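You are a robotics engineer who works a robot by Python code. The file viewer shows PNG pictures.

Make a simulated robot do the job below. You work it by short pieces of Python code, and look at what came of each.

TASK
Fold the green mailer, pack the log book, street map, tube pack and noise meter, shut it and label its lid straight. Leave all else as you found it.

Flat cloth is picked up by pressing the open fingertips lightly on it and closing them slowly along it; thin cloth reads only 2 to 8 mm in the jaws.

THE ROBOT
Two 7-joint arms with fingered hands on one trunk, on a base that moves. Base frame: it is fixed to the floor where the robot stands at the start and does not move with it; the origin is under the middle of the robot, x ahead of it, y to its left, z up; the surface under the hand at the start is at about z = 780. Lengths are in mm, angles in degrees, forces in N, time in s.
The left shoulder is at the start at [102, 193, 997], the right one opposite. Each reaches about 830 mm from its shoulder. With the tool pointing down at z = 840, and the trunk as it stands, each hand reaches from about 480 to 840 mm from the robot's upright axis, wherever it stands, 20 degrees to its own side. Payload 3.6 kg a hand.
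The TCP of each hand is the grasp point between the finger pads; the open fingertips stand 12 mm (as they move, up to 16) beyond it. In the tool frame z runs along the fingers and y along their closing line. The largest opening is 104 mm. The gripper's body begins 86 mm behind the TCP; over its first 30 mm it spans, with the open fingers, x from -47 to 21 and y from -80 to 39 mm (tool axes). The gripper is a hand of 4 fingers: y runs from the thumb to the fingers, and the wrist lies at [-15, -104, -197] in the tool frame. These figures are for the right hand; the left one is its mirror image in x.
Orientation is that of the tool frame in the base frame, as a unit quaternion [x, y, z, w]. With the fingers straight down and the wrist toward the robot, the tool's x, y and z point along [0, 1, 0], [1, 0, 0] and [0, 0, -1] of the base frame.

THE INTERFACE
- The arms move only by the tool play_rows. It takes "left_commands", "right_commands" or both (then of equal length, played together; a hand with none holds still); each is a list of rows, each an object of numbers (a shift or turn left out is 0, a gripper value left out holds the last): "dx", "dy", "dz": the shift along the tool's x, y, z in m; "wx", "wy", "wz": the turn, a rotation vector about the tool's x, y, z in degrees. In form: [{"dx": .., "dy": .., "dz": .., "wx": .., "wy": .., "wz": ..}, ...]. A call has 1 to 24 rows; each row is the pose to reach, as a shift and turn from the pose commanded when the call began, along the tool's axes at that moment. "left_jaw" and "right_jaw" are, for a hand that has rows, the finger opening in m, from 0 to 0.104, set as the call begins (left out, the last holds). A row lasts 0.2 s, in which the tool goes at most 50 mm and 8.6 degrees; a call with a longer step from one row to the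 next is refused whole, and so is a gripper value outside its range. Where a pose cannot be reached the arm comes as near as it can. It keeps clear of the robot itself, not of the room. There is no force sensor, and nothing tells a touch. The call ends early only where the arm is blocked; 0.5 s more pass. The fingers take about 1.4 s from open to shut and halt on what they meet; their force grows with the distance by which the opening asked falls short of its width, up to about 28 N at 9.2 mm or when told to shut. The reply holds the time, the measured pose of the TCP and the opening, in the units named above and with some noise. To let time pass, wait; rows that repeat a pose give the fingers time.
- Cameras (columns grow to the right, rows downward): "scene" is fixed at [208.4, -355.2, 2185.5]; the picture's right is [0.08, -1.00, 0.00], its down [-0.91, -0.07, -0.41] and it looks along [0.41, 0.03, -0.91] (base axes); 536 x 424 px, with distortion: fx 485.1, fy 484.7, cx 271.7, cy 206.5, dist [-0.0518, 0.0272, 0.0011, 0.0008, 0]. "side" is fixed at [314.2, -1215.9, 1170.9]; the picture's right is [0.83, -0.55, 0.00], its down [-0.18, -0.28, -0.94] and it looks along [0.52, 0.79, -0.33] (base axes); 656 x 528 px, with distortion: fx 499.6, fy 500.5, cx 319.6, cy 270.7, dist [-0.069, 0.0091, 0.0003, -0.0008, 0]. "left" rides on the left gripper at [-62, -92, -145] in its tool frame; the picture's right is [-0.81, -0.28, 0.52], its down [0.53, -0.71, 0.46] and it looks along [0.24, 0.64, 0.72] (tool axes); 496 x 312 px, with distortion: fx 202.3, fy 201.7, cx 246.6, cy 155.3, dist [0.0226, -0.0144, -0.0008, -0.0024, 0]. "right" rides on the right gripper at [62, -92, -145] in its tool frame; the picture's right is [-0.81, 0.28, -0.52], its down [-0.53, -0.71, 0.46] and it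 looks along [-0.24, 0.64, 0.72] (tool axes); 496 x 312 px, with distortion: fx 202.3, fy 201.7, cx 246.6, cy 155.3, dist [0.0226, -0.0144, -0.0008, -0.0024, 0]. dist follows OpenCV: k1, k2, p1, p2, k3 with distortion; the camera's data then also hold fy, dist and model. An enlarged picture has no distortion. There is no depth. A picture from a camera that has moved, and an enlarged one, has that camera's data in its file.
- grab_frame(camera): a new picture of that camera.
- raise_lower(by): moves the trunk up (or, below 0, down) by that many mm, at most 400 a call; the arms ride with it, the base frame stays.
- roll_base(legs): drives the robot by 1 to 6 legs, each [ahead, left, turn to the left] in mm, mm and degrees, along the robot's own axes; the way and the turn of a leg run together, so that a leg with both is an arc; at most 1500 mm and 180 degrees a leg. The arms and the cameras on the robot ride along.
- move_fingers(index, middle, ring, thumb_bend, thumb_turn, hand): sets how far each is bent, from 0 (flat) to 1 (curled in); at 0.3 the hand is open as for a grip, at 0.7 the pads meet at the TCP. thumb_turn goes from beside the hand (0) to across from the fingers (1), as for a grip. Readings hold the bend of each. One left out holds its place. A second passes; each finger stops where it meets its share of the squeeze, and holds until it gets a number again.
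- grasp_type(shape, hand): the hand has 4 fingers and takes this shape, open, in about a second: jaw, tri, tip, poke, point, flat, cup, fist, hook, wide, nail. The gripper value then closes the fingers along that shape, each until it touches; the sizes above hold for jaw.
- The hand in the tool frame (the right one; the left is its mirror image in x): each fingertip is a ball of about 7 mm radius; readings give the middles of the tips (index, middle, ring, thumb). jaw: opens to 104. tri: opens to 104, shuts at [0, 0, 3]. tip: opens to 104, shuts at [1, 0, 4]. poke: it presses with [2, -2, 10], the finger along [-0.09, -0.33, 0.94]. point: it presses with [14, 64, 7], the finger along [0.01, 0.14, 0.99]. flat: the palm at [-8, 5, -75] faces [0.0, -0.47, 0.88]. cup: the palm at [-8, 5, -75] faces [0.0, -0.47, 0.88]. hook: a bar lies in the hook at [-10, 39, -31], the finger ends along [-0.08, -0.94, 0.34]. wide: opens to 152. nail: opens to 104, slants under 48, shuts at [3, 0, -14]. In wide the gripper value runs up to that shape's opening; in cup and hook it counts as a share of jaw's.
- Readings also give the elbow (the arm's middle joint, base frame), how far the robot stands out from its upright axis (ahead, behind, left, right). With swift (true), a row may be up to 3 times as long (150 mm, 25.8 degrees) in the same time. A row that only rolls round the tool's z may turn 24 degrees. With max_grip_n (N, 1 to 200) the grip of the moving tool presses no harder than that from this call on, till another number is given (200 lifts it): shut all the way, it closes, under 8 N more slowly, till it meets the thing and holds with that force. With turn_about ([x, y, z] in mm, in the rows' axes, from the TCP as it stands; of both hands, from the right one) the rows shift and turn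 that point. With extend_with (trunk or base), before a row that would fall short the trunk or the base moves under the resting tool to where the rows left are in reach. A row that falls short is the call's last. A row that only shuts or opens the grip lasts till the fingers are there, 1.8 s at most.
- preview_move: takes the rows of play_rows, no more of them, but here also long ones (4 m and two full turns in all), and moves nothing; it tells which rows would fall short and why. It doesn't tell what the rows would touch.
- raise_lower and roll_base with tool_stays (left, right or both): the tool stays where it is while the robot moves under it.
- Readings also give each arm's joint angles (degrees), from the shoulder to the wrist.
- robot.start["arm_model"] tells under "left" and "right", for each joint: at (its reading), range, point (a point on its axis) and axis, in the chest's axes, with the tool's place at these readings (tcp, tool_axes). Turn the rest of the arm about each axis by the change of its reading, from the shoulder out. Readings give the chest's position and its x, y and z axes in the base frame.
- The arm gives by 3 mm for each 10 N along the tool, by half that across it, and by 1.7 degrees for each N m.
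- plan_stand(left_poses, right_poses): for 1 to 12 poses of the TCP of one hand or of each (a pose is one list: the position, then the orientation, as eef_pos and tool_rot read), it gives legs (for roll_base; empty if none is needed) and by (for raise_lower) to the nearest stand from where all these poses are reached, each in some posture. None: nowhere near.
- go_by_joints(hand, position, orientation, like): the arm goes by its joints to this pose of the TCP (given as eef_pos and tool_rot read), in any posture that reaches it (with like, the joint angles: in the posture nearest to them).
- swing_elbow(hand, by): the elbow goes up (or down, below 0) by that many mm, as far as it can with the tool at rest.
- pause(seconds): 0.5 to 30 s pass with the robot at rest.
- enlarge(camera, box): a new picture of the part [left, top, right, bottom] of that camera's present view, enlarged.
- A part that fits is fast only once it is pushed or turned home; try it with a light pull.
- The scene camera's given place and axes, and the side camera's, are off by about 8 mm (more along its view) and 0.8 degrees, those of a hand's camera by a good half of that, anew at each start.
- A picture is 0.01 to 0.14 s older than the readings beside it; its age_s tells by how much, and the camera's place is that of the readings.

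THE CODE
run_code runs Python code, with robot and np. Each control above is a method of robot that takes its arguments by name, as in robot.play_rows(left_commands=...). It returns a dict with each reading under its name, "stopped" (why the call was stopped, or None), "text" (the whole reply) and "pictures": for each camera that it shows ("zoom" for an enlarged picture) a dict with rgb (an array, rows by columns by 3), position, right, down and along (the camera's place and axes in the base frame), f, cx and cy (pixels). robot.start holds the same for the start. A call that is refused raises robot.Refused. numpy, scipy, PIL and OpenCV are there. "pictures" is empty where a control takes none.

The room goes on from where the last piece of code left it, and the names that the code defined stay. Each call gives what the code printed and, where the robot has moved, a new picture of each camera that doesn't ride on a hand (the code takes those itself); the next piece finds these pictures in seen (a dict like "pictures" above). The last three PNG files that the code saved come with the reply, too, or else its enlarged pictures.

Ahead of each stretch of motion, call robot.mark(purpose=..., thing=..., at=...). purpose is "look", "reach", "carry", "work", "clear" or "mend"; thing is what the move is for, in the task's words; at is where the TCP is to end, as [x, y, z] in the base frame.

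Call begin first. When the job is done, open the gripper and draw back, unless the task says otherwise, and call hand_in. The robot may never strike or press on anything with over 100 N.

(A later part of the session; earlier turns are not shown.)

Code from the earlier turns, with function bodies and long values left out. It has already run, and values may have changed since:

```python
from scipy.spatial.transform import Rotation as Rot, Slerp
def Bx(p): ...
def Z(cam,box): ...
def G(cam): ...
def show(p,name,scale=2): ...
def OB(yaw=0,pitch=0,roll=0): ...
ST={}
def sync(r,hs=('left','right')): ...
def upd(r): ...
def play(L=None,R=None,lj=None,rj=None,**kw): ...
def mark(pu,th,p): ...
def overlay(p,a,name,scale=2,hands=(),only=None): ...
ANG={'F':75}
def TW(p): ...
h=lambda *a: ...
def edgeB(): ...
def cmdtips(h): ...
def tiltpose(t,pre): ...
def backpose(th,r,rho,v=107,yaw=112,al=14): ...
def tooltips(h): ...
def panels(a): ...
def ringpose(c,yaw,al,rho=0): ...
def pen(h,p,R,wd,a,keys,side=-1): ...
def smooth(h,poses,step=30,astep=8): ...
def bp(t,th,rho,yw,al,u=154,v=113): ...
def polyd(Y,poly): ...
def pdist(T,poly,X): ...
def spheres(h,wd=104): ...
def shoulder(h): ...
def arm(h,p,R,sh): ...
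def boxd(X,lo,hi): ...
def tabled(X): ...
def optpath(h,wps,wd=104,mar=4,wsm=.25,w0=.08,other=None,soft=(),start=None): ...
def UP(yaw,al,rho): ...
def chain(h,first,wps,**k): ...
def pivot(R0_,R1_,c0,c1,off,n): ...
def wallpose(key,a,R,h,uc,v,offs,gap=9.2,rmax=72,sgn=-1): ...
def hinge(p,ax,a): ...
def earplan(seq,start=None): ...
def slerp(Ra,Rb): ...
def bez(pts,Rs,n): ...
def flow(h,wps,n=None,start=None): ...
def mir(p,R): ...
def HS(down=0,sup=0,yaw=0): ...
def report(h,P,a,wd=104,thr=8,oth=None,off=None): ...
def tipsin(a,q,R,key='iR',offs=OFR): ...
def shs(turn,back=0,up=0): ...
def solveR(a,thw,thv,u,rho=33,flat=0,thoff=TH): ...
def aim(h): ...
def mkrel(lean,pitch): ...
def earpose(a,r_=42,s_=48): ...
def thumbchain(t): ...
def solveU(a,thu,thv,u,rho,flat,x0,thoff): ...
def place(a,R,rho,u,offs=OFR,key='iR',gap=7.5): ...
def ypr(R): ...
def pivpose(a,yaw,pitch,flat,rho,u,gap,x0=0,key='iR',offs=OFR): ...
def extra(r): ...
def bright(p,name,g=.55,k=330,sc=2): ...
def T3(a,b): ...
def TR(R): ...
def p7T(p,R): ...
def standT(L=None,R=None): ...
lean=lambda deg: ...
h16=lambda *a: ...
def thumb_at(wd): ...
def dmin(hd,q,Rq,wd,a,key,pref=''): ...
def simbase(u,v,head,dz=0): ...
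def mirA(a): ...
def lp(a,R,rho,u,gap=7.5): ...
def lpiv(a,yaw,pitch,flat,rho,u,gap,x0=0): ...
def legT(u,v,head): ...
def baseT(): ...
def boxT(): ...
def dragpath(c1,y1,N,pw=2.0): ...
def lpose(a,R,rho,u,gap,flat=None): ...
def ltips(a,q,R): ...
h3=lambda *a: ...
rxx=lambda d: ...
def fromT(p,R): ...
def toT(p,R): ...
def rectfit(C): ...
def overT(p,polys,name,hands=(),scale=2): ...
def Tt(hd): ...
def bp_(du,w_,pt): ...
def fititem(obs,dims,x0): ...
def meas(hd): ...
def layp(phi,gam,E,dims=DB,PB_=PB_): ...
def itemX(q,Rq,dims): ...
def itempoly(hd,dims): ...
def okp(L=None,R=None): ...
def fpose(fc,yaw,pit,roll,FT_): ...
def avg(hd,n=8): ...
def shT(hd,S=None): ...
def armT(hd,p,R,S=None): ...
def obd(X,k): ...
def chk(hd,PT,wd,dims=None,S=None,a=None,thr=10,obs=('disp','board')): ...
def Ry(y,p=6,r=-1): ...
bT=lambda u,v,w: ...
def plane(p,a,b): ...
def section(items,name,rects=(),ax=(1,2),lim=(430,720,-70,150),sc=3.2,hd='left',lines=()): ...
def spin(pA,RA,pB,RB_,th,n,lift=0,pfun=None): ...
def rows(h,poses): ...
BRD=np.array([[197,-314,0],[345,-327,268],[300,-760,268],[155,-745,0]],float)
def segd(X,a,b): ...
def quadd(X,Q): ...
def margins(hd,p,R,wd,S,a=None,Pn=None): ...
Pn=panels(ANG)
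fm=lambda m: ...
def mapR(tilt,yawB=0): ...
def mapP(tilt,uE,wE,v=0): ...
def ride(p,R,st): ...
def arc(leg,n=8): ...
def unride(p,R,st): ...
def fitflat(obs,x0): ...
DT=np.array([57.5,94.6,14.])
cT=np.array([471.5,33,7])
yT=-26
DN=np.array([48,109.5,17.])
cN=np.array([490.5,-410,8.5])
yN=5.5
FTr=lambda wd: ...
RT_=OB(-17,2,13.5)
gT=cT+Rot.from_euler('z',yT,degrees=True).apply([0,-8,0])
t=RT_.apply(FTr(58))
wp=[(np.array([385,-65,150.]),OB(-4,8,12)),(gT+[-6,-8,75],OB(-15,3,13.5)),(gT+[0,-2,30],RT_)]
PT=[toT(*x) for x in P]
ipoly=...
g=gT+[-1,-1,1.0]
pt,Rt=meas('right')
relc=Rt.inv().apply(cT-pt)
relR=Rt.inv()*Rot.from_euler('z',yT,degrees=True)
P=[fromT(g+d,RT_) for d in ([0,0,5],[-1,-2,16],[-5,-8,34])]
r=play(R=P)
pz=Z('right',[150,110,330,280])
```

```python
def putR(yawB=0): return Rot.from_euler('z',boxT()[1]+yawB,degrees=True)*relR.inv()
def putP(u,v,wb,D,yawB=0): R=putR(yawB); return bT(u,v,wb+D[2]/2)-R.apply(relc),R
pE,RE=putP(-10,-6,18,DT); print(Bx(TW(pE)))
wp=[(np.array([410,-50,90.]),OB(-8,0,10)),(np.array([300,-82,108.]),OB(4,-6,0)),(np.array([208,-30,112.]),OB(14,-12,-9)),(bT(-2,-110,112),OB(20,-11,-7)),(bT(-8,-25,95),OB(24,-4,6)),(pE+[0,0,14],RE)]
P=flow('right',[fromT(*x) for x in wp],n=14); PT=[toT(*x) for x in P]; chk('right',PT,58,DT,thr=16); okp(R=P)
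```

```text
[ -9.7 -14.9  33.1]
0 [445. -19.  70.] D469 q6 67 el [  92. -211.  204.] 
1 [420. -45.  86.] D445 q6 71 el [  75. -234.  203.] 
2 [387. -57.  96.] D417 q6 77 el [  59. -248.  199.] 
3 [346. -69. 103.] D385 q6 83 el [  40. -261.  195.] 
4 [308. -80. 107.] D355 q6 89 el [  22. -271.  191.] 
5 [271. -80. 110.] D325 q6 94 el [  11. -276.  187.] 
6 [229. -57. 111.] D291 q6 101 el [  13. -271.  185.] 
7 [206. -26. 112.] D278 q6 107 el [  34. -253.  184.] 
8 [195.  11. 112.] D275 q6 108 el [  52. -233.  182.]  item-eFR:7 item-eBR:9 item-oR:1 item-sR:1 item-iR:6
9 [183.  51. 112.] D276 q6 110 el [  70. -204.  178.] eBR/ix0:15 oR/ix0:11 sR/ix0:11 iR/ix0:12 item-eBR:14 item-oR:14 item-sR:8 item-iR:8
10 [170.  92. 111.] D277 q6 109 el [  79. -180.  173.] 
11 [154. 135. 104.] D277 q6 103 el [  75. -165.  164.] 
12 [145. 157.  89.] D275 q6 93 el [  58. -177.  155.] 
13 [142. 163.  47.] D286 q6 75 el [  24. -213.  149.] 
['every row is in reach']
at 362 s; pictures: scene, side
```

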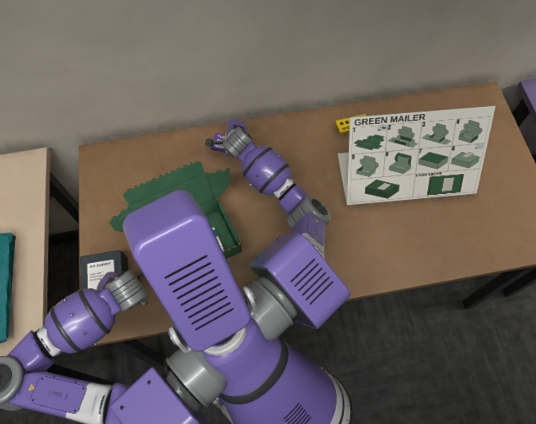

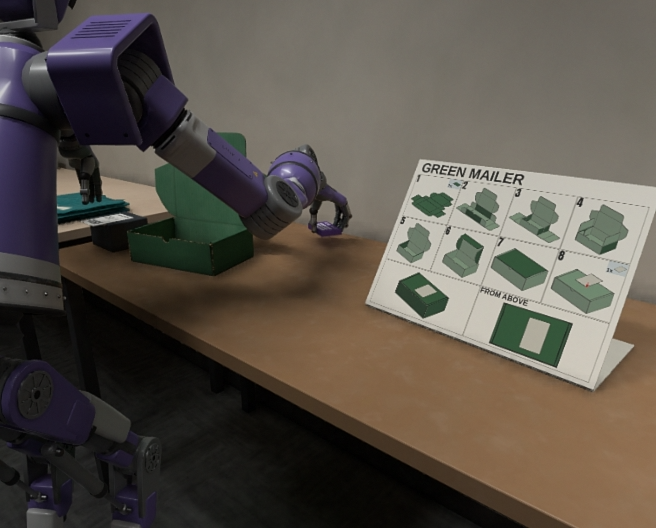

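```python
wp=[(np.array([410,-50,95.]),OB(-8,0,10)),(np.array([300,-82,122.]),OB(4,-6,2)),(np.array([210,-30,131.]),OB(14,-12,-5)),(bT(0,-110,128),OB(20,-11,-3)),(bT(-7,-25,100),OB(24,-4,7)),(pE+[0,0,12],RE)]
P=flow('right',[fromT(*x) for x in wp],n=15); PT=[toT(*x) for x in P]; chk('right',PT,58,DT,thr=16)
if okp(R=P):
    mark('carry','tube pack',fromT(pE,RE)[0]); r=play(R=P); extra(r); Tt('right'); print(PT[-1][0])
    pr=G('right'); overT(pr,itempoly('right',DT),'c.png',hands=('right',)); overlay(pr,ANG,'d.png')
```

```text
0 [446. -17.  70.] D470 q6 67 el [  94. -209.  205.] 
1 [424. -43.  88.] D448 q6 71 el [  78. -231.  204.] 
2 [395. -55. 101.] D422 q6 76 el [  64. -245.  202.] 
3 [357. -66. 111.] D392 q6 82 el [  47. -258.  198.] 
4 [320. -76. 119.] D362 q6 88 el [  30. -269.  194.] 
5 [287. -83. 124.] D337 q6 93 el [  17. -275.  191.] 
6 [247. -68. 128.] D304 q6 99 el [  14. -275.  189.] 
7 [215. -40. 131.] D280 q6 105 el [  28. -265.  189.] 
8 [203.  -8. 131.] D274 q6 108 el [  47. -248.  189.] 
9 [191.  30. 130.] D272 q6 109 el [  65. -226.  187.]  item-oR:20 item-sR:16 item-iR:16
10 [180.  67. 128.] D275 q6 110 el [  81. -198.  184.] 
11 [166. 107. 123.] D273 q6 107 el [  83. -179.  177.] 
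12 [152. 144. 110.] D274 q6 101 el [  76. -167.  165.] 
13 [145. 158.  88.] D274 q6 91 el [  55. -182.  155.] 
14 [142. 163.  45.] D287 q6 74 el [  23. -213.  149.] 
['every row is in reach']
right TCP table [141.5 165.3  47.7] tips [[168.5, 185.3, 46.4], [174.8, 171.2, 42.8], [179.6, 152.6, 42.4], [110.1, 151.0, 43.5]] w 51.2 elbow [  54. -221.  174.] q [ 39.  47. -39. 134.  14. -78.  70.]
[142.3 163.1  45.1]
at 365 s; pictures: scene, side, c.png, d.png
```

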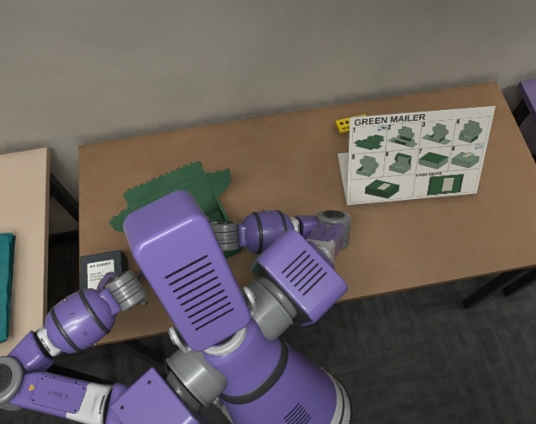

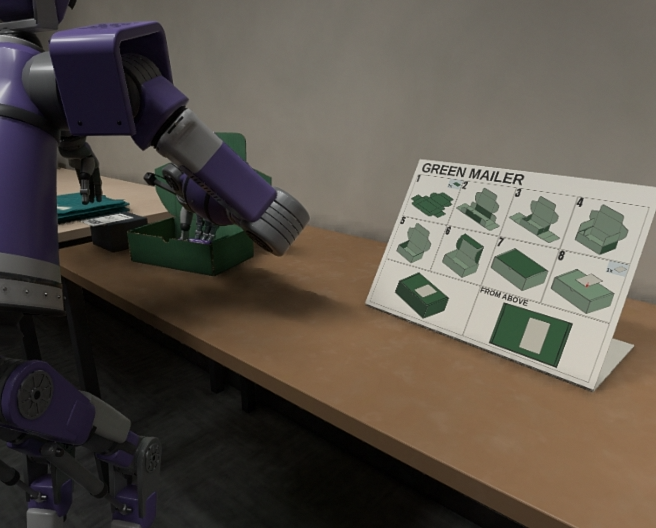

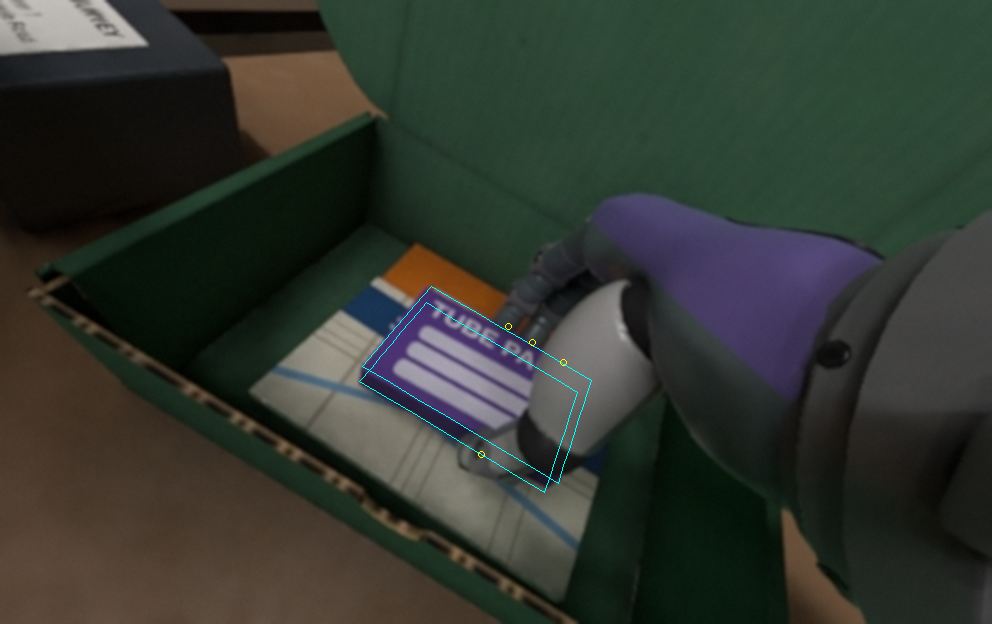

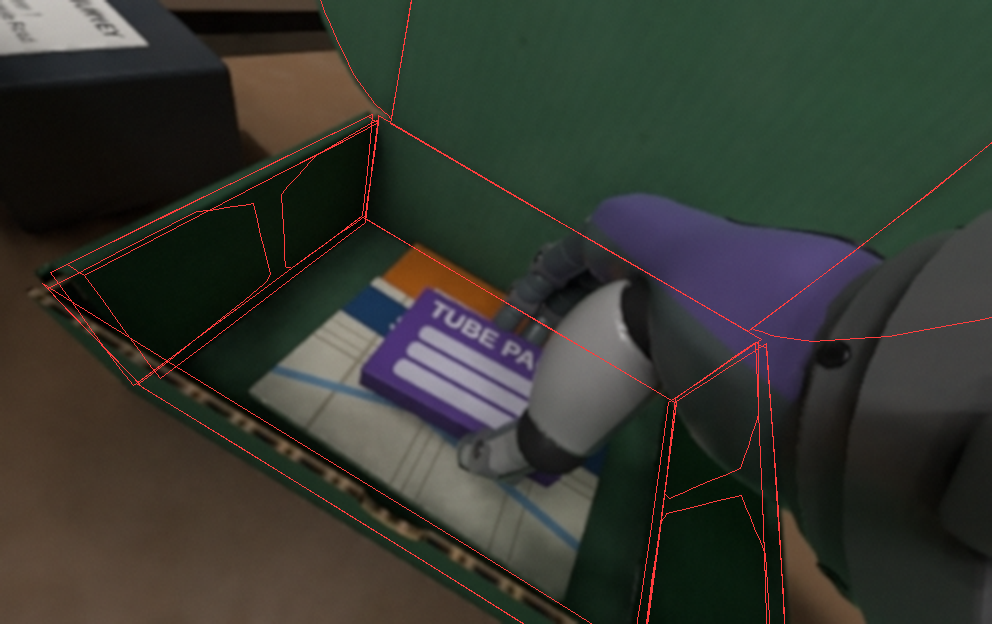

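```python
P=[fromT(pE+[0,0,3],RE),fromT(pE+[0,0,-2.3],RE)]
r=play(R=P); extra(r); Tt('right')
mark('clear','tube pack',P[-1][0]); r=play(R=P[-1:],rj=76,max_grip_n=200); extra(r); Tt('right')
pr=G('right'); overT(pr,itempoly('right',DT),'c.png',hands=('right',))
FTl=lambda wd:FTr(wd)*[-1,1,1]
best=[]
for st in [(u,v,hd_,0) for u in(-285,) for v in(-200,-250,-300,-350) for hd_ in(-20,-30,-40)]:
    S=simbase(*st); o=[]
    for y,rl,off in[(0,-13,5),(-8,-13,5)]:
        R=OB(y,2,rl); p=cN+Rot.from_euler('z',yN,degrees=True).apply([0,off,0]); t=R.apply(FTl(48)); p[2]=7.5-t[:,2].min()
        m=margins('left',p,R,80,S,Pn=Pn); o.append(f"D {m['D']:.0f} q6 {m['q6']:.0f} box {m['box']:.0f} board {m['board']:.0f}")
    print(st,o)
```

```text
right TCP table [143.8 165.9  31.8] tips [[170.9, 185.8, 30.7], [177.2, 171.7, 27.0], [181.9, 153.1, 26.5], [112.4, 151.7, 27.5]] w 51.2 elbow [  49. -225.  171.] q [ 37.  47. -39. 133.  12. -75.  70.]
right TCP table [143.7 164.2  31.6] tips [[181.9, 189.0, 30.7], [189.1, 174.6, 26.6], [196.9, 158.8, 26.3], [101.8, 145.3, 27.6]] w 75.9 elbow [  52. -220.  171.] q [ 38.  47. -39. 132.  12. -75.  70.]
(-285, -200, -20, 0) ['D 645 q6 41 box 198 board -30', 'D 646 q6 38 box 190 board -20']
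(-285, -200, -30, 0) ['D 612 q6 40 box 195 board -29', 'D 613 q6 37 box 186 board -20']
(-285, -200, -40, 0) ['D 581 q6 46 box 167 board -25', 'D 583 q6 42 box 161 board -15']
(-285, -250, -20, 0) ['D 623 q6 39 box 214 board -32', 'D 625 q6 37 box 206 board -25']
(-285, -250, -30, 0) ['D 591 q6 42 box 198 board -31', 'D 593 q6 39 box 194 board -23']
(-285, -250, -40, 0) ['D 561 q6 49 box 165 board -26', 'D 564 q6 45 box 160 board -15']
(-285, -300, -20, 0) ['D 604 q6 38 box 232 board -35', 'D 608 q6 37 box 224 board -29']
(-285, -300, -30, 0) ['D 573 q6 45 box 194 board -32', 'D 577 q6 42 box 190 board -23']
(-285, -300, -40, 0) ['D 545 q6 50 box 175 board -29', 'D 550 q6 46 box 171 board -19']
(-285, -350, -20, 0) ['D 589 q6 40 box 235 board -37', 'D 594 q6 38 box 234 board -33']
(-285, -350, -30, 0) ['D 559 q6 47 box 204 board -34', 'D 564 q6 44 box 200 board -26']
(-285, -350, -40, 0) ['D 534 q6 50 box 192 board -33', 'D 540 q6 47 box 188 board -24']
at 368 s; pictures: scene, side, c.png
```

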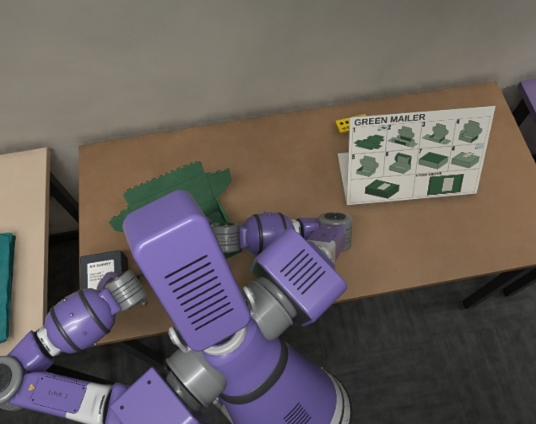

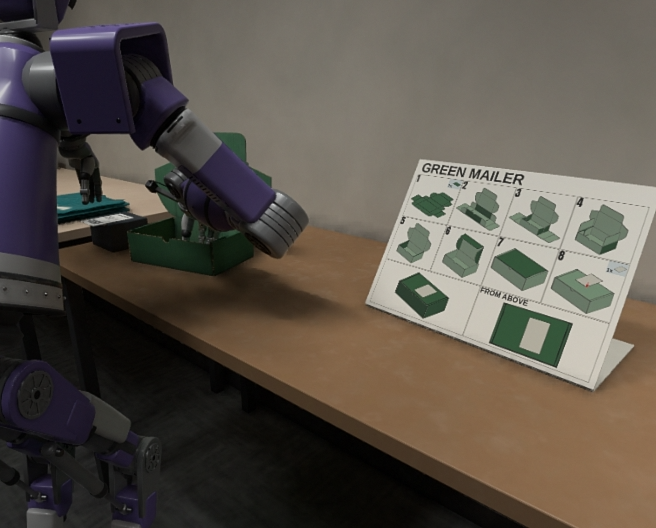

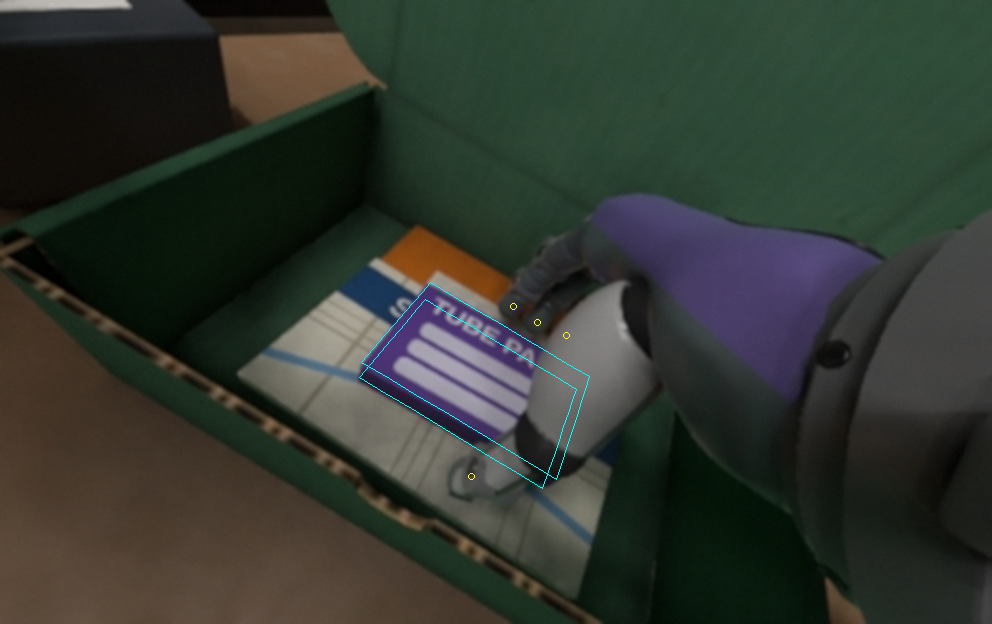

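```python
ps=G('scene'); pS=G('side')
zz_=Z('scene',[200,290,400,424]); overT(zz_,[np.array([[-281.7+r_*np.cos(a),41.2+r_*np.sin(a),z_] for a in np.linspace(0,2*np.pi,24,endpoint=False)]) for r_,z_ in((130,0),)]+[np.array([[-98,-300,0],[-98,300,0]])],'a.png')
zs_=Z('side',[0,200,200,528]); overT(zs_,[np.array([[-281.7+r_*np.cos(a),41.2+r_*np.sin(a),z_] for a in np.linspace(0,2*np.pi,24,endpoint=False)]) for r_,z_ in((130,0),)]+[np.array([[-98,-300,0],[-98,300,0]])],'b.png',scale=1.6)
for st in [(u,v,hd_,dz) for u in(-285,-255) for v in(-150,-200,-250) for hd_ in(-40,-55) for dz in (0,-80)]:
    S=simbase(*st); o=[]
    for y,rl,off in[(0,-20,22),(-6,-20,22),(-6,-25,22)]:
        R=OB(y,3,rl); p=cN+Rot.from_euler('z',yN,degrees=True).apply([0,off,0]); t=R.apply(FTl(48)); p[2]=7.5-t[:,2].min()
        m=margins('left',p,R,80,S,Pn=Pn); o.append(f"D {m['D']:.0f} box {m['box']:.0f} board {m['board']:.0f} tab {m['tab']:.0f}")
    print(st,o)
```

```text
(-285, -150, -40, 0) ['D 585 box 137 board 13 tab 73', 'D 588 box 134 board 21 tab 73', 'D 585 box 124 board 35 tab 70']
(-285, -150, -40, -80) ['D 562 box 107 board 17 tab 73', 'D 565 box 103 board 28 tab 73', 'D 561 box 93 board 39 tab 70']
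(-285, -150, -55, 0) ['D 546 box 107 board 17 tab 73', 'D 550 box 104 board 28 tab 73', 'D 548 box 97 board 39 tab 70']
(-285, -150, -55, -80) ['D 522 box 90 board 17 tab 73', 'D 525 box 86 board 28 tab 73', 'D 523 box 79 board 39 tab 70']
(-285, -200, -40, 0) ['D 564 box 133 board 13 tab 73', 'D 568 box 130 board 21 tab 73', 'D 567 box 123 board 34 tab 70']
(-285, -200, -40, -80) ['D 541 box 110 board 17 tab 73', 'D 544 box 107 board 26 tab 73', 'D 542 box 99 board 39 tab 70']
(-285, -200, -55, 0) ['D 529 box 119 board 17 tab 73', 'D 534 box 116 board 25 tab 73', 'D 533 box 111 board 38 tab 70']
(-285, -200, -55, -80) ['D 503 box 102 board 17 tab 73', 'D 508 box 100 board 28 tab 73', 'D 507 box 90 board 39 tab 70']
(-285, -250, -40, 0) ['D 548 box 141 board 11 tab 73', 'D 552 box 138 board 19 tab 73', 'D 552 box 133 board 31 tab 70']
(-285, -250, -40, -80) ['D 523 box 113 board 14 tab 73', 'D 528 box 112 board 23 tab 73', 'D 527 box 102 board 36 tab 70']
(-285, -250, -55, 0) ['D 516 box 137 board 12 tab 73', 'D 522 box 135 board 19 tab 73', 'D 523 box 132 board 32 tab 70']
(-285, -250, -55, -80) ['D 490 box 110 board 12 tab 73', 'D 496 box 109 board 21 tab 73', 'D 496 box 100 board 34 tab 70']
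(-255, -150, -40, 0) ['D 561 box 99 board 17 tab 73', 'D 563 box 94 board 28 tab 73', 'D 560 box 85 board 39 tab 70']
(-255, -150, -40, -80) ['D 537 box 77 board 17 tab 73', 'D 539 box 72 board 28 tab 73', 'D 535 box 63 board 39 tab 70']
(-255, -150, -55, 0) ['D 521 box 79 board 17 tab 73', 'D 525 box 75 board 28 tab 73', 'D 523 box 69 board 39 tab 70']
(-255, -150, -55, -80) ['D 496 box 65 board 17 tab 73', 'D 499 box 61 board 28 tab 73', 'D 496 box 54 board 39 tab 70']
(-255, -200, -40, 0) ['D 539 box 102 board 17 tab 73', 'D 542 box 98 board 28 tab 73', 'D 541 box 92 board 39 tab 70']
(-255, -200, -40, -80) ['D 514 box 84 board 17 tab 73', 'D 518 box 79 board 28 tab 73', 'D 515 box 72 board 39 tab 70']
(-255, -200, -55, 0) ['D 503 box 92 board 17 tab 73', 'D 507 box 89 board 28 tab 73', 'D 507 box 85 board 39 tab 70']
(-255, -200, -55, -80) ['D 476 box 81 board 17 tab 69', 'D 481 box 78 board 28 tab 71', 'D 480 box 73 board 39 tab 68']
(-255, -250, -40, 0) ['D 521 box 114 board 17 tab 73', 'D 526 box 110 board 26 tab 73', 'D 526 box 105 board 39 tab 70']
(-255, -250, -40, -80) ['D 495 box 97 board 17 tab 73', 'D 500 box 93 board 28 tab 73', 'D 499 box 85 board 39 tab 70']
(-255, -250, -55, 0) ['D 489 box 112 board 17 tab 73', 'D 495 box 110 board 26 tab 73', 'D 496 box 107 board 39 tab 70']
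(-255, -250, -55, -80) ['D 462 box 98 board 17 tab 63', 'D 467 box 96 board 28 tab 64', 'D 468 box 86 board 39 tab 62']
at 368 s; pictures: a.png, b.png
```

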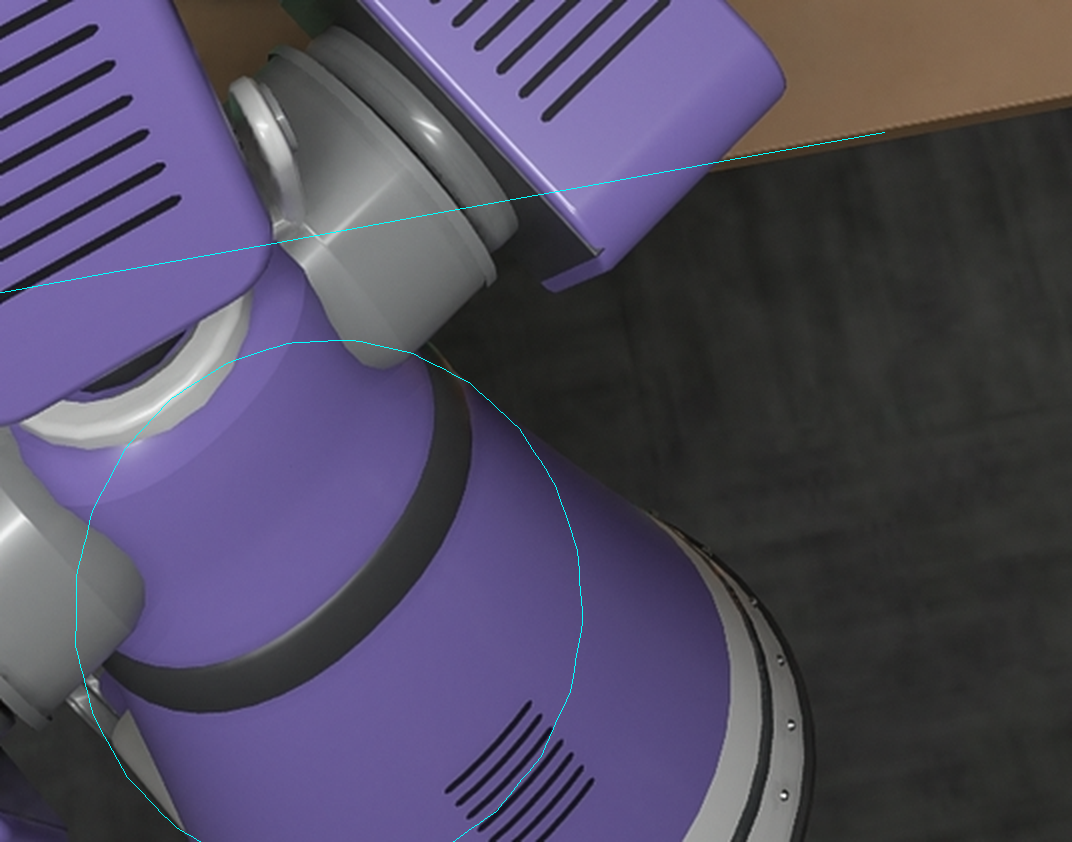

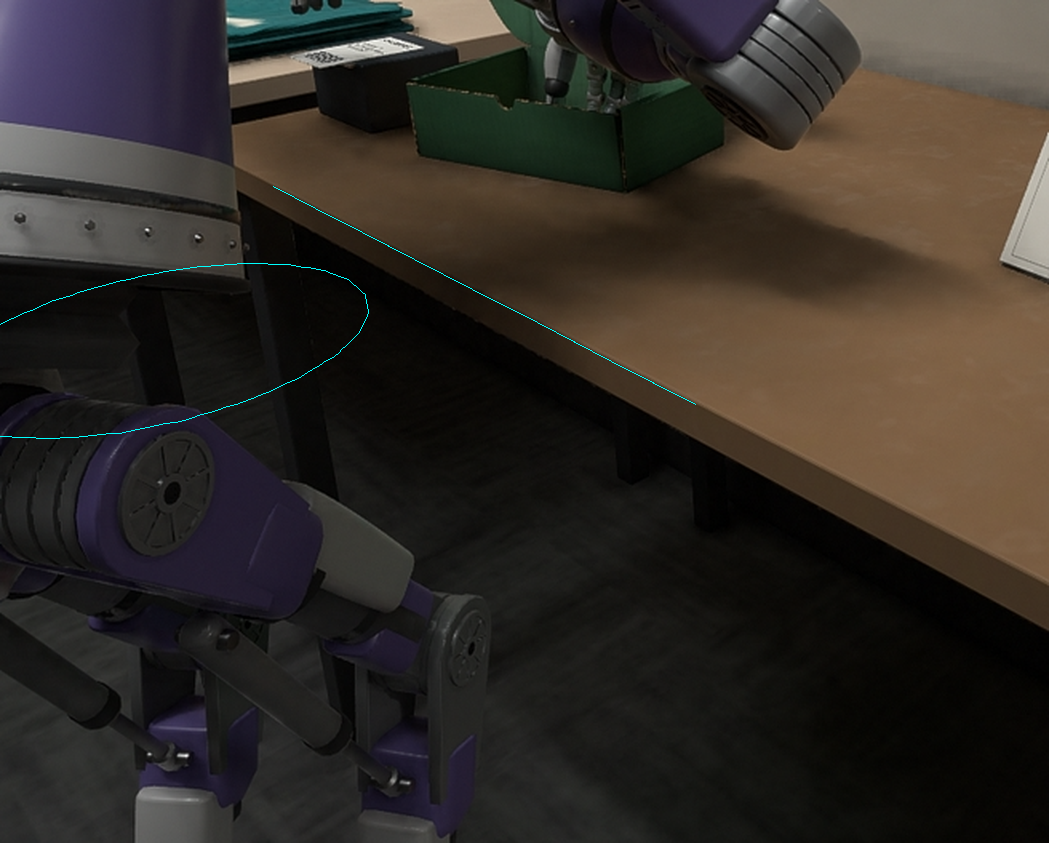

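```python
def gN_(y,rl,off,pit=3):
    R=OB(y,pit,rl); p=cN+Rot.from_euler('z',yN,degrees=True).apply([0,off,0]); t=R.apply(FTl(48)); p[2]=8-t[:,2].min(); return p,R
for st in [(-240,-110,-40,0),(-230,-110,-35,0),(-230,-140,-35,0),(-230,-140,-30,0),(-235,-170,-30,0),(-220,-160,-25,0)]:
    S=simbase(*st); o=[]
    for y,rl,off in[(0,-20,21),(-4,-22,21),(-4,-25,21)]:
        m=margins('left',*gN_(y,rl,off),80,S,Pn=Pn); o.append(f"D {m['D']:.0f} box {m['box']:.0f} board {m['board']:.0f}")
    print(st,o,ride(*meas('left'),st[:3])[0].round())
p,R=gN_(-4,-22,21,4); print(p,(p+R.apply(FTl(48))).round(1))
print(meas('left')[1].apply([0,0,1]).round(2),meas('left')[1].apply([0,1,0]).round(2))
```

```text
(-240, -110, -40, 0) ['D 569 box 87 board 16', 'D 568 box 78 board 27', 'D 565 box 72 board 33'] [ 125. -284.  154.]
(-230, -110, -35, 0) ['D 578 box 93 board 16', 'D 576 box 83 board 27', 'D 573 box 75 board 33'] [ 149. -251.  154.]
(-230, -140, -35, 0) ['D 562 box 86 board 16', 'D 560 box 78 board 27', 'D 558 box 72 board 33'] [ 149. -281.  154.]
(-230, -140, -30, 0) ['D 578 box 103 board 16', 'D 576 box 94 board 27', 'D 574 box 88 board 33'] [ 160. -247.  154.]
(-235, -170, -30, 0) ['D 566 box 104 board 16', 'D 566 box 96 board 27', 'D 564 box 91 board 33'] [ 155. -277.  154.]
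(-220, -160, -25, 0) ['D 576 box 106 board 16', 'D 575 box 98 board 27', 'D 572 box 91 board 33'] [ 178. -233.  154.]
[ 488.5 -389.1   16.4] [[ 519.3 -398.    17.2]
 [ 521.1 -382.7   10.2]
 [ 522.4 -366.2    8. ]
 [ 457.1 -388.2   11.5]]
[-0.1 -0.1 -1. ] [ 0.6  0.8 -0.1]
at 368 s; pictures: none, as the robot has not moved
```

```python
S4=(-232,-150,-33)
wp=[(pE+[0,-2,45],RE),(bT(-4,-45,112),OB(22,-7,3)),(bT(0,-130,125),OB(18,-11,-3)),(np.array([200,-85,150.]),OB(14,-8,3))]
P=flow('right',[fromT(*x) for x in wp]); PT=[toT(*x) for x in P]; chk('right',PT,76,thr=14); okp(R=P)
print(legT(*S4))
for st in arc(legT(*S4),8):
    S=simbase(*st); a_=margins('right',*ride(*PT[-1],st),76,S,Pn=Pn); b_=margins('left',*ride(*meas('left'),st),85,S,Pn=Pn)
    def hm(hd,p,R,wd):
        sp,nm=spheres(hd,wd); X=p+R.apply(sp[:,:3]); XB=Bx(TW(X))
        return round(min((pdist(T,poly,XB)-sp[:,3]).min() for T,poly in Pn.values())),round((quadd(X,BRD)-sp[:,3]).min()),round((obd(X,'disp')-sp[:,3]).min())
    print(np.round(st),'R',ride(*PT[-1],st)[0].round(),hm('right',*ride(*PT[-1],st),76),round(a_['board']),'L',ride(*meas('left'),st)[0].round(),hm('left',*ride(*meas('left'),st),85))
```

```text
0 [142. 162.  72.] D271 q6 79 el [  33. -208.  152.] 
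1 [146. 155.  96.] D268 q6 92 el [  57. -183.  157.] 
2 [155. 138. 111.] D275 q6 103 el [  79. -166.  167.] 
3 [166. 109. 118.] D274 q6 107 el [  82. -178.  174.] 
4 [179.  68. 123.] D272 q6 108 el [  76. -203.  182.] 
5 [189.  30. 129.] D266 q6 107 el [  59. -232.  186.] 
6 [196.  -8. 136.] D260 q6 104 el [  32. -261.  188.] 
7 [199. -46. 143.] D257 q6 102 el [   1. -281.  187.] 
8 [200. -85. 150.] D260 q6 101 el [ -29. -292.  182.] 
['every row is in reach']
[50.98601731981538, -202.56160651993937, -66.93867843538496]
[-282.   41.   34.] R [200. -85. 150.] (95, 210, 454) 210 L [-14. 344. 154.] (105, 639, 58)
[-264.   22.   26.] R [ 195. -173.  150.] (187, 120, 539) 131 L [ 46. 283. 154.] (58, 567, 75)
[-248.    1.   17.] R [ 177. -258.  150.] (281, 50, 609) 94 L [ 95. 214. 154.] (65, 494, 129)
[-237.  -22.    9.] R [ 146. -341.  150.] (356, 63, 677) 114 L [135. 138. 154.] (47, 421, 202)
[-228.  -47.    0.] R [ 104. -418.  150.] (426, 93, 743) 145 L [162.  58. 154.] (40, 352, 286)
[-224.  -73.   -8.] R [  51. -488.  150.] (487, 134, 804) 186 L [178. -26. 154.] (46, 292, 375)
[-223.  -99.  -16.] R [ -11. -550.  150.] (548, 185, 859) 237 L [ 182. -111.  154.] (110, 201, 466)
[-225. -125.  -25.] R [ -82. -601.  150.] (608, 244, 911) 296 L [ 173. -196.  154.] (200, 115, 556)
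[-232. -150.  -33.] R [-159. -643.  150.] (665, 312, 958) 362 L [ 152. -278.  154.] (287, 65, 640)
at 368 s; pictures: scene, side
```

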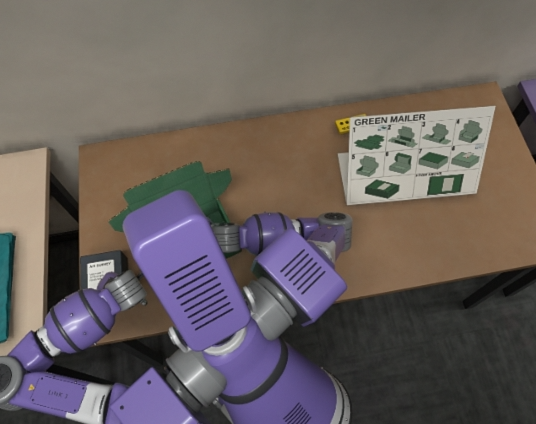

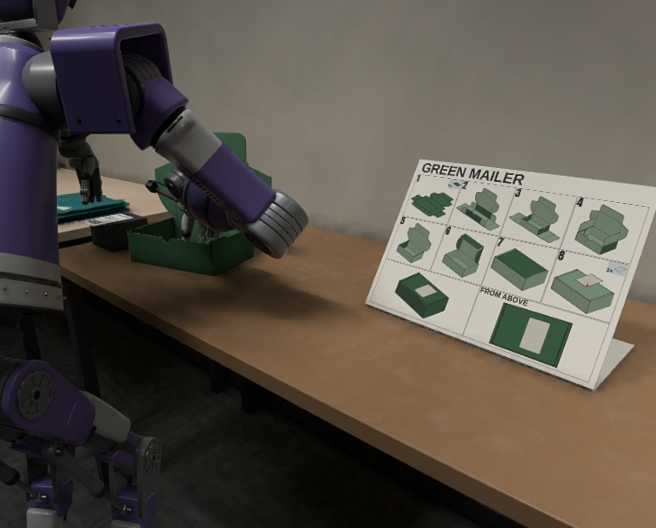

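```python
mark('clear','tube pack',P[-1][0]); r=play(R=P); extra(r); Tt('right')
if not r['stopped']:
    mark('reach','noise meter',Bx(TW([152,-278,154])))
    r=upd(robot.roll_base(legs=[legT(*S4)])); sync(ST); extra(r); print(baseT()); Tt('left'); Tt('right')
    pl=G('left'); overT(pl,ipoly(cN,yN,DN)+[BRD],'c.png',hands=('left',))
```

```text
right TCP table [198.5 -82.4 149.7] tips [[239.9, -66.1, 140.0], [244.0, -82.1, 138.7], [249.0, -98.8, 141.5], [153.9, -93.4, 153.6]] w 76.0 elbow [ -32. -341.  250.] q [ -6.  56.  44. 140.  56. -90.  42.]
(array([-232.4, -144.9]), np.float64(-32.1))
left TCP table [ 150.9 -268.3  154.8] tips [[196.0, -284.4, 143.3], [199.1, -268.1, 143.7], [204.7, -253.7, 147.0], [101.6, -257.3, 158.6]] w 85.3 elbow [239.   7. 379.] q [ 115.   42.  -94.  139.   58. -100.  114.]
right TCP table [-151.6 -637.9  150.1] tips [[-119.8, -669.0, 140.3], [-132.7, -679.4, 139.2], [-145.9, -690.7, 142.1], [-179.8, -601.7, 154.0]] w 76.0 elbow [-482. -538.  251.] q [ -6.  56.  43. 140.  56. -91.  43.]
at 374 s; pictures: scene, side, c.png
```

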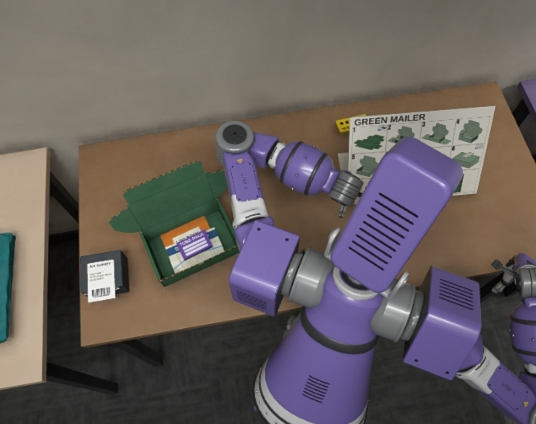

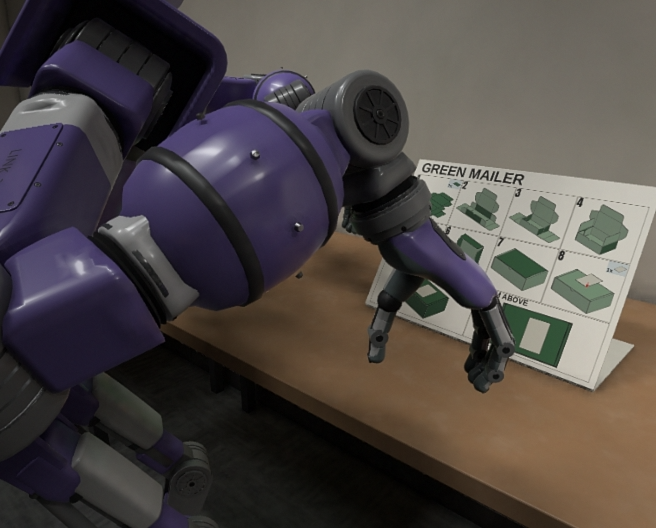

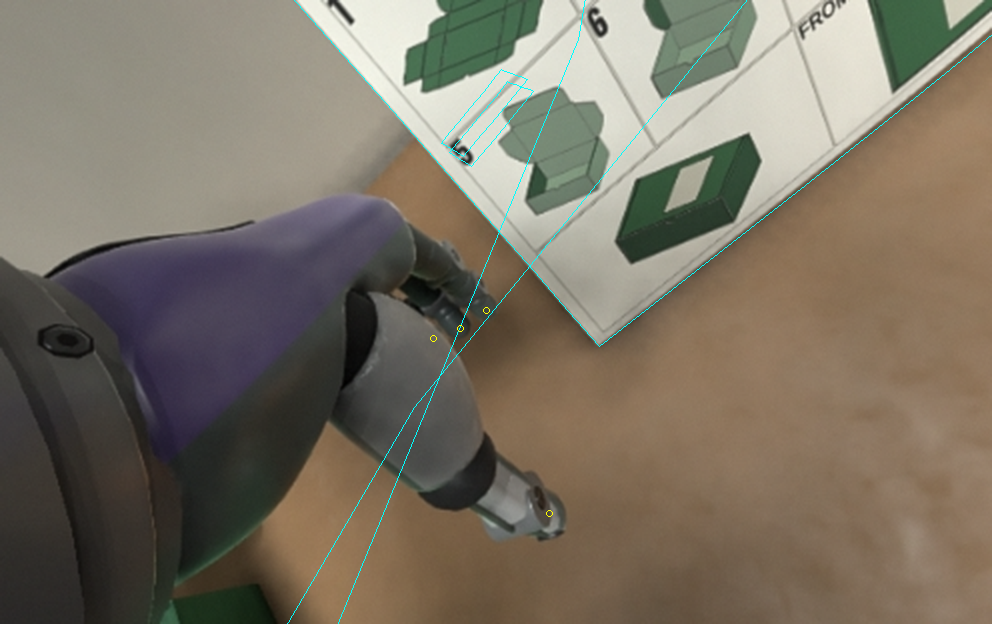

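```python
zbx=Z('scene',[105,150,255,295]); overlay(zbx,ANG,'a.png'); show(zbx,'b.png')
zlb=Z('scene',[70,240,140,310]); show(zlb,'c.png')
```

```text
at 374 s; pictures: a.png, b.png, c.png
```

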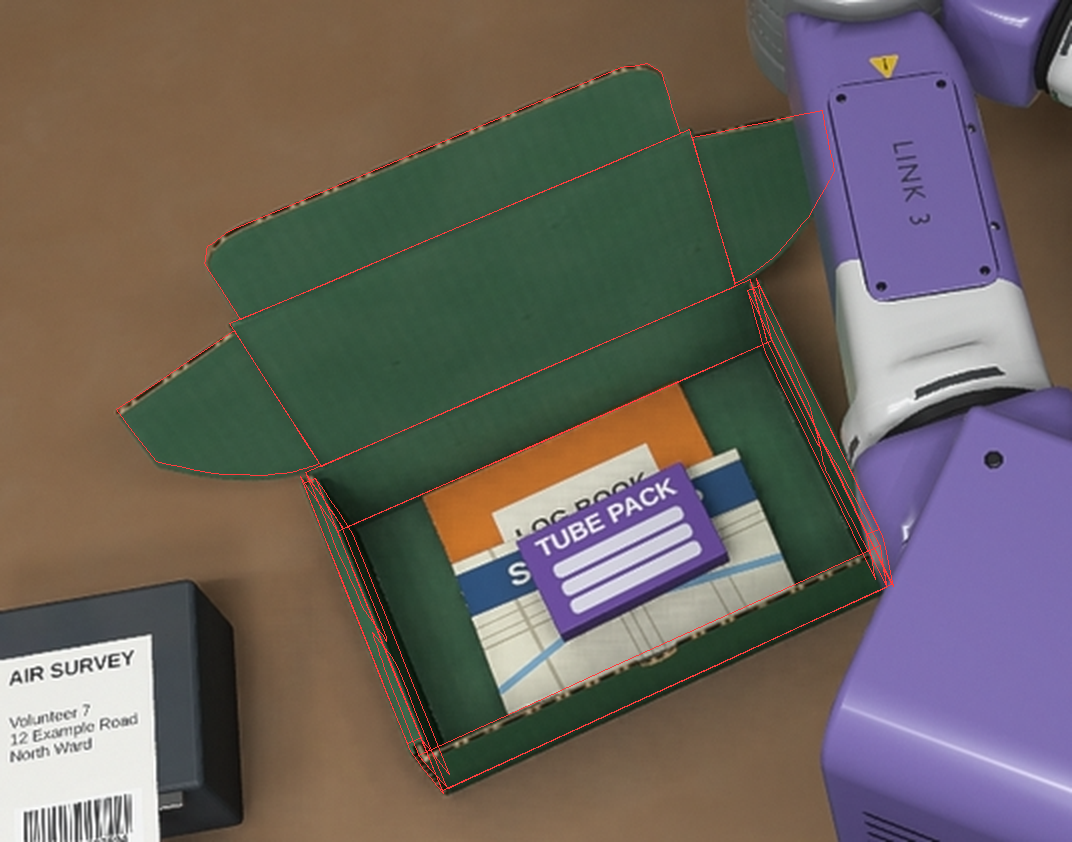

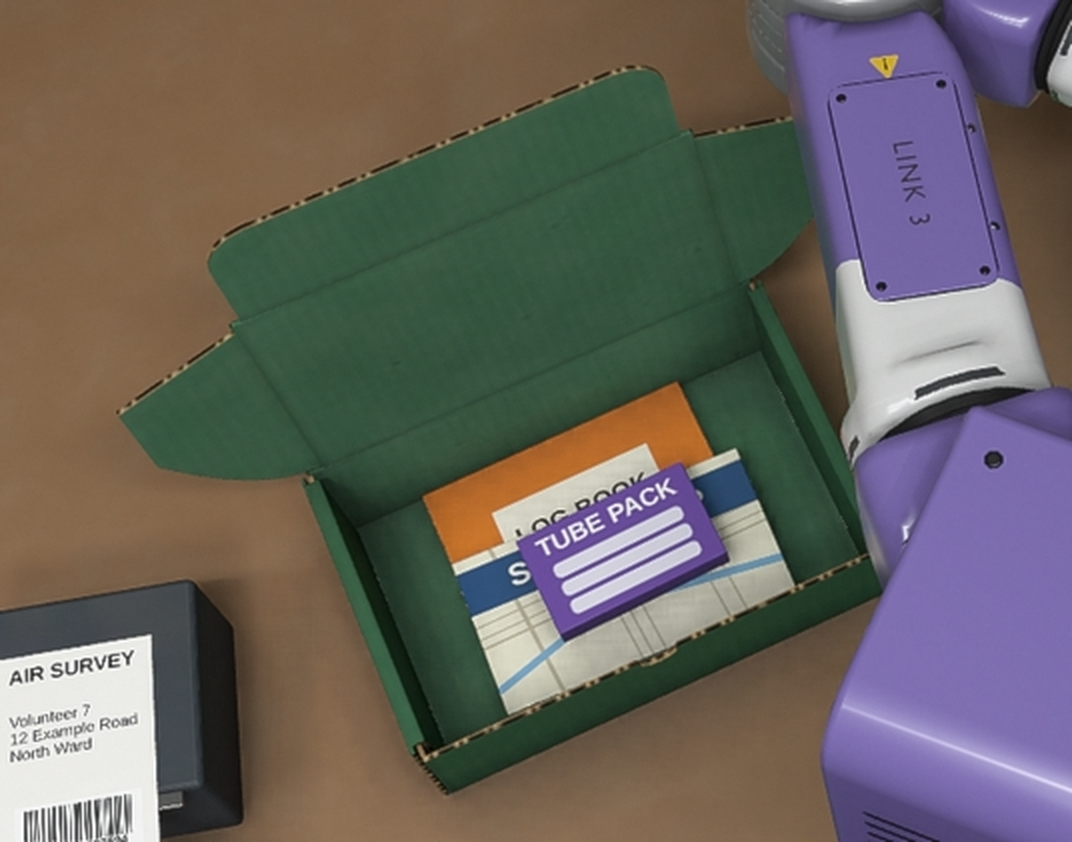

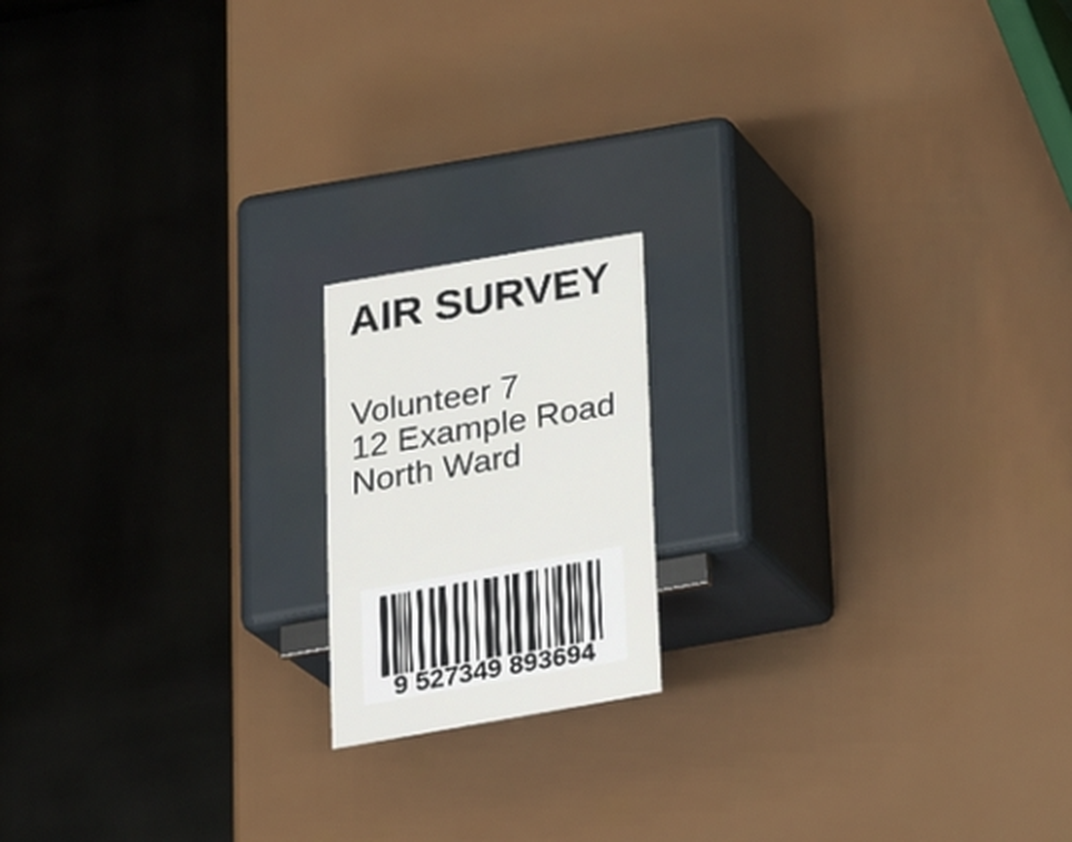

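```python
def swivel(hd,p,R,S=None,angs=(0,15,30,45,60)):
    sh,hdg=shT(hd,S); s=1 if hd=='left' else -1; wr=p+R.apply([15*s,-104,-197]); d=wr-sh; D=np.linalg.norm(d); e=d/D; Dc=min(D,598)
    a=(315**2-290**2+Dc**2)/(2*Dc); rr=np.sqrt(max(315**2-a*a,0)); out=np.cross([0,0,1],e)*s; out/=np.linalg.norm(out); dn=np.cross(out,e)*s
    if dn[2]>0: dn=-dn
    o=[]
    for an in np.radians(angs):
        el=sh+a*e+rr*(out*np.cos(an)+dn*np.sin(an)); fa=(wr-el)/np.linalg.norm(wr-el); o.append((el,wr-fa*105,wr))
    return o
def swchk(hd,PT,wd,S=None,angs=(0,25,50),Pn_=None):
    for i,(p,R) in enumerate(PT):
        s=f'{i} {p.round()} D {armT(hd,p,R,S)[2]:.0f}'
        sp,nm=spheres(hd,wd); X=p+R.apply(sp[:,:3]); d=quadd(X,BRD)-sp[:,3]; s+=f' hand-board {d.min():.0f}({nm[d.argmin()]})'
        for el,ball,wr in swivel(hd,p,R,S,angs):
            sh=shT(hd,S)[0]; X=np.array([el,el*.7+wr*.3,ball,el*.6+sh*.4]); rr=np.array([62,55,72,55]); XB=Bx(TW(X))
            s+=f' | el z{el[2]:.0f} box {min((pdist(T,poly,XB)-rr).min() for T,poly in (Pn_ or Pn).values()):.0f} brd {(quadd(X,BRD)-rr).min():.0f}'
        print(s)
gN,RN=gN_(-3,-21,20,4)
wp=[(np.array([235,-235,150.]),OB(-12,-2,-8)),(np.array([370,-228,120.]),OB(-8,3,-18)),(np.array([468,-280,85.]),OB(-5,4,-22)),(gN+[0,12,42],RN)]
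P=flow('left',[fromT(*x) for x in wp]); PT=[toT(*x) for x in P]; swchk('left',PT+[(gN,RN)],80); okp(L=P+[fromT(gN,RN)])
```

```text
0 [ 185. -252.  154.] D 265 hand-board 59(ix0) | el z372 box 34 brd 230 | el z259 box 17 brd 219 | el z166 box 35 brd 210
1 [ 220. -239.  151.] D 270 hand-board 58(ix0) | el z367 box 19 brd 243 | el z255 box 12 brd 232 | el z163 box 23 brd 219
2 [ 256. -230.  147.] D 285 hand-board 70(ix0) | el z362 box 18 brd 251 | el z252 box 18 brd 240 | el z162 box 22 brd 224
3 [ 294. -226.  140.] D 311 hand-board 88(ix2) | el z356 box 16 brd 251 | el z249 box 23 brd 241 | el z162 box 25 brd 223
4 [ 331. -225.  131.] D 340 hand-board 95(th0) | el z349 box 13 brd 246 | el z246 box 26 brd 237 | el z163 box 27 brd 218
5 [ 366. -228.  121.] D 370 hand-board 101(cam) | el z341 box 9 brd 239 | el z243 box 27 brd 231 | el z164 box 27 brd 211
6 [ 402. -235.  111.] D 406 hand-board 79(cam) | el z334 box 3 brd 223 | el z243 box 23 brd 215 | el z169 box 29 brd 197
7 [ 440. -250.   99.] D 447 hand-board 59(cam) | el z327 box -3 brd 198 | el z245 box 17 brd 192 | el z177 box 34 brd 175
8 [ 465. -274.   87.] D 478 hand-board 45(cam) | el z321 box -1 brd 170 | el z246 box 16 brd 165 | el z185 box 36 brd 150
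9 [ 474. -303.   77.] D 499 hand-board 30(cam) | el z315 box 16 brd 137 | el z246 box 21 brd 133 | el z190 box 53 brd 120
10 [ 483. -338.   67.] D 523 hand-board 35(cam) | el z311 box 48 brd 98 | el z250 box 33 brd 95 | el z200 box 61 brd 84
11 [ 489. -378.   58.] D 549 hand-board 11(wrist) | el z307 box 80 brd 53 | el z255 box 60 brd 51 | el z214 box 83 brd 43
12 [ 489. -390.   16.] D 569 hand-board 22(wrist) | el z285 box 88 brd 33 | el z244 box 80 brd 33 | el z211 box 102 brd 26
['every row is in reach']
at 374 s; pictures: scene, side
```

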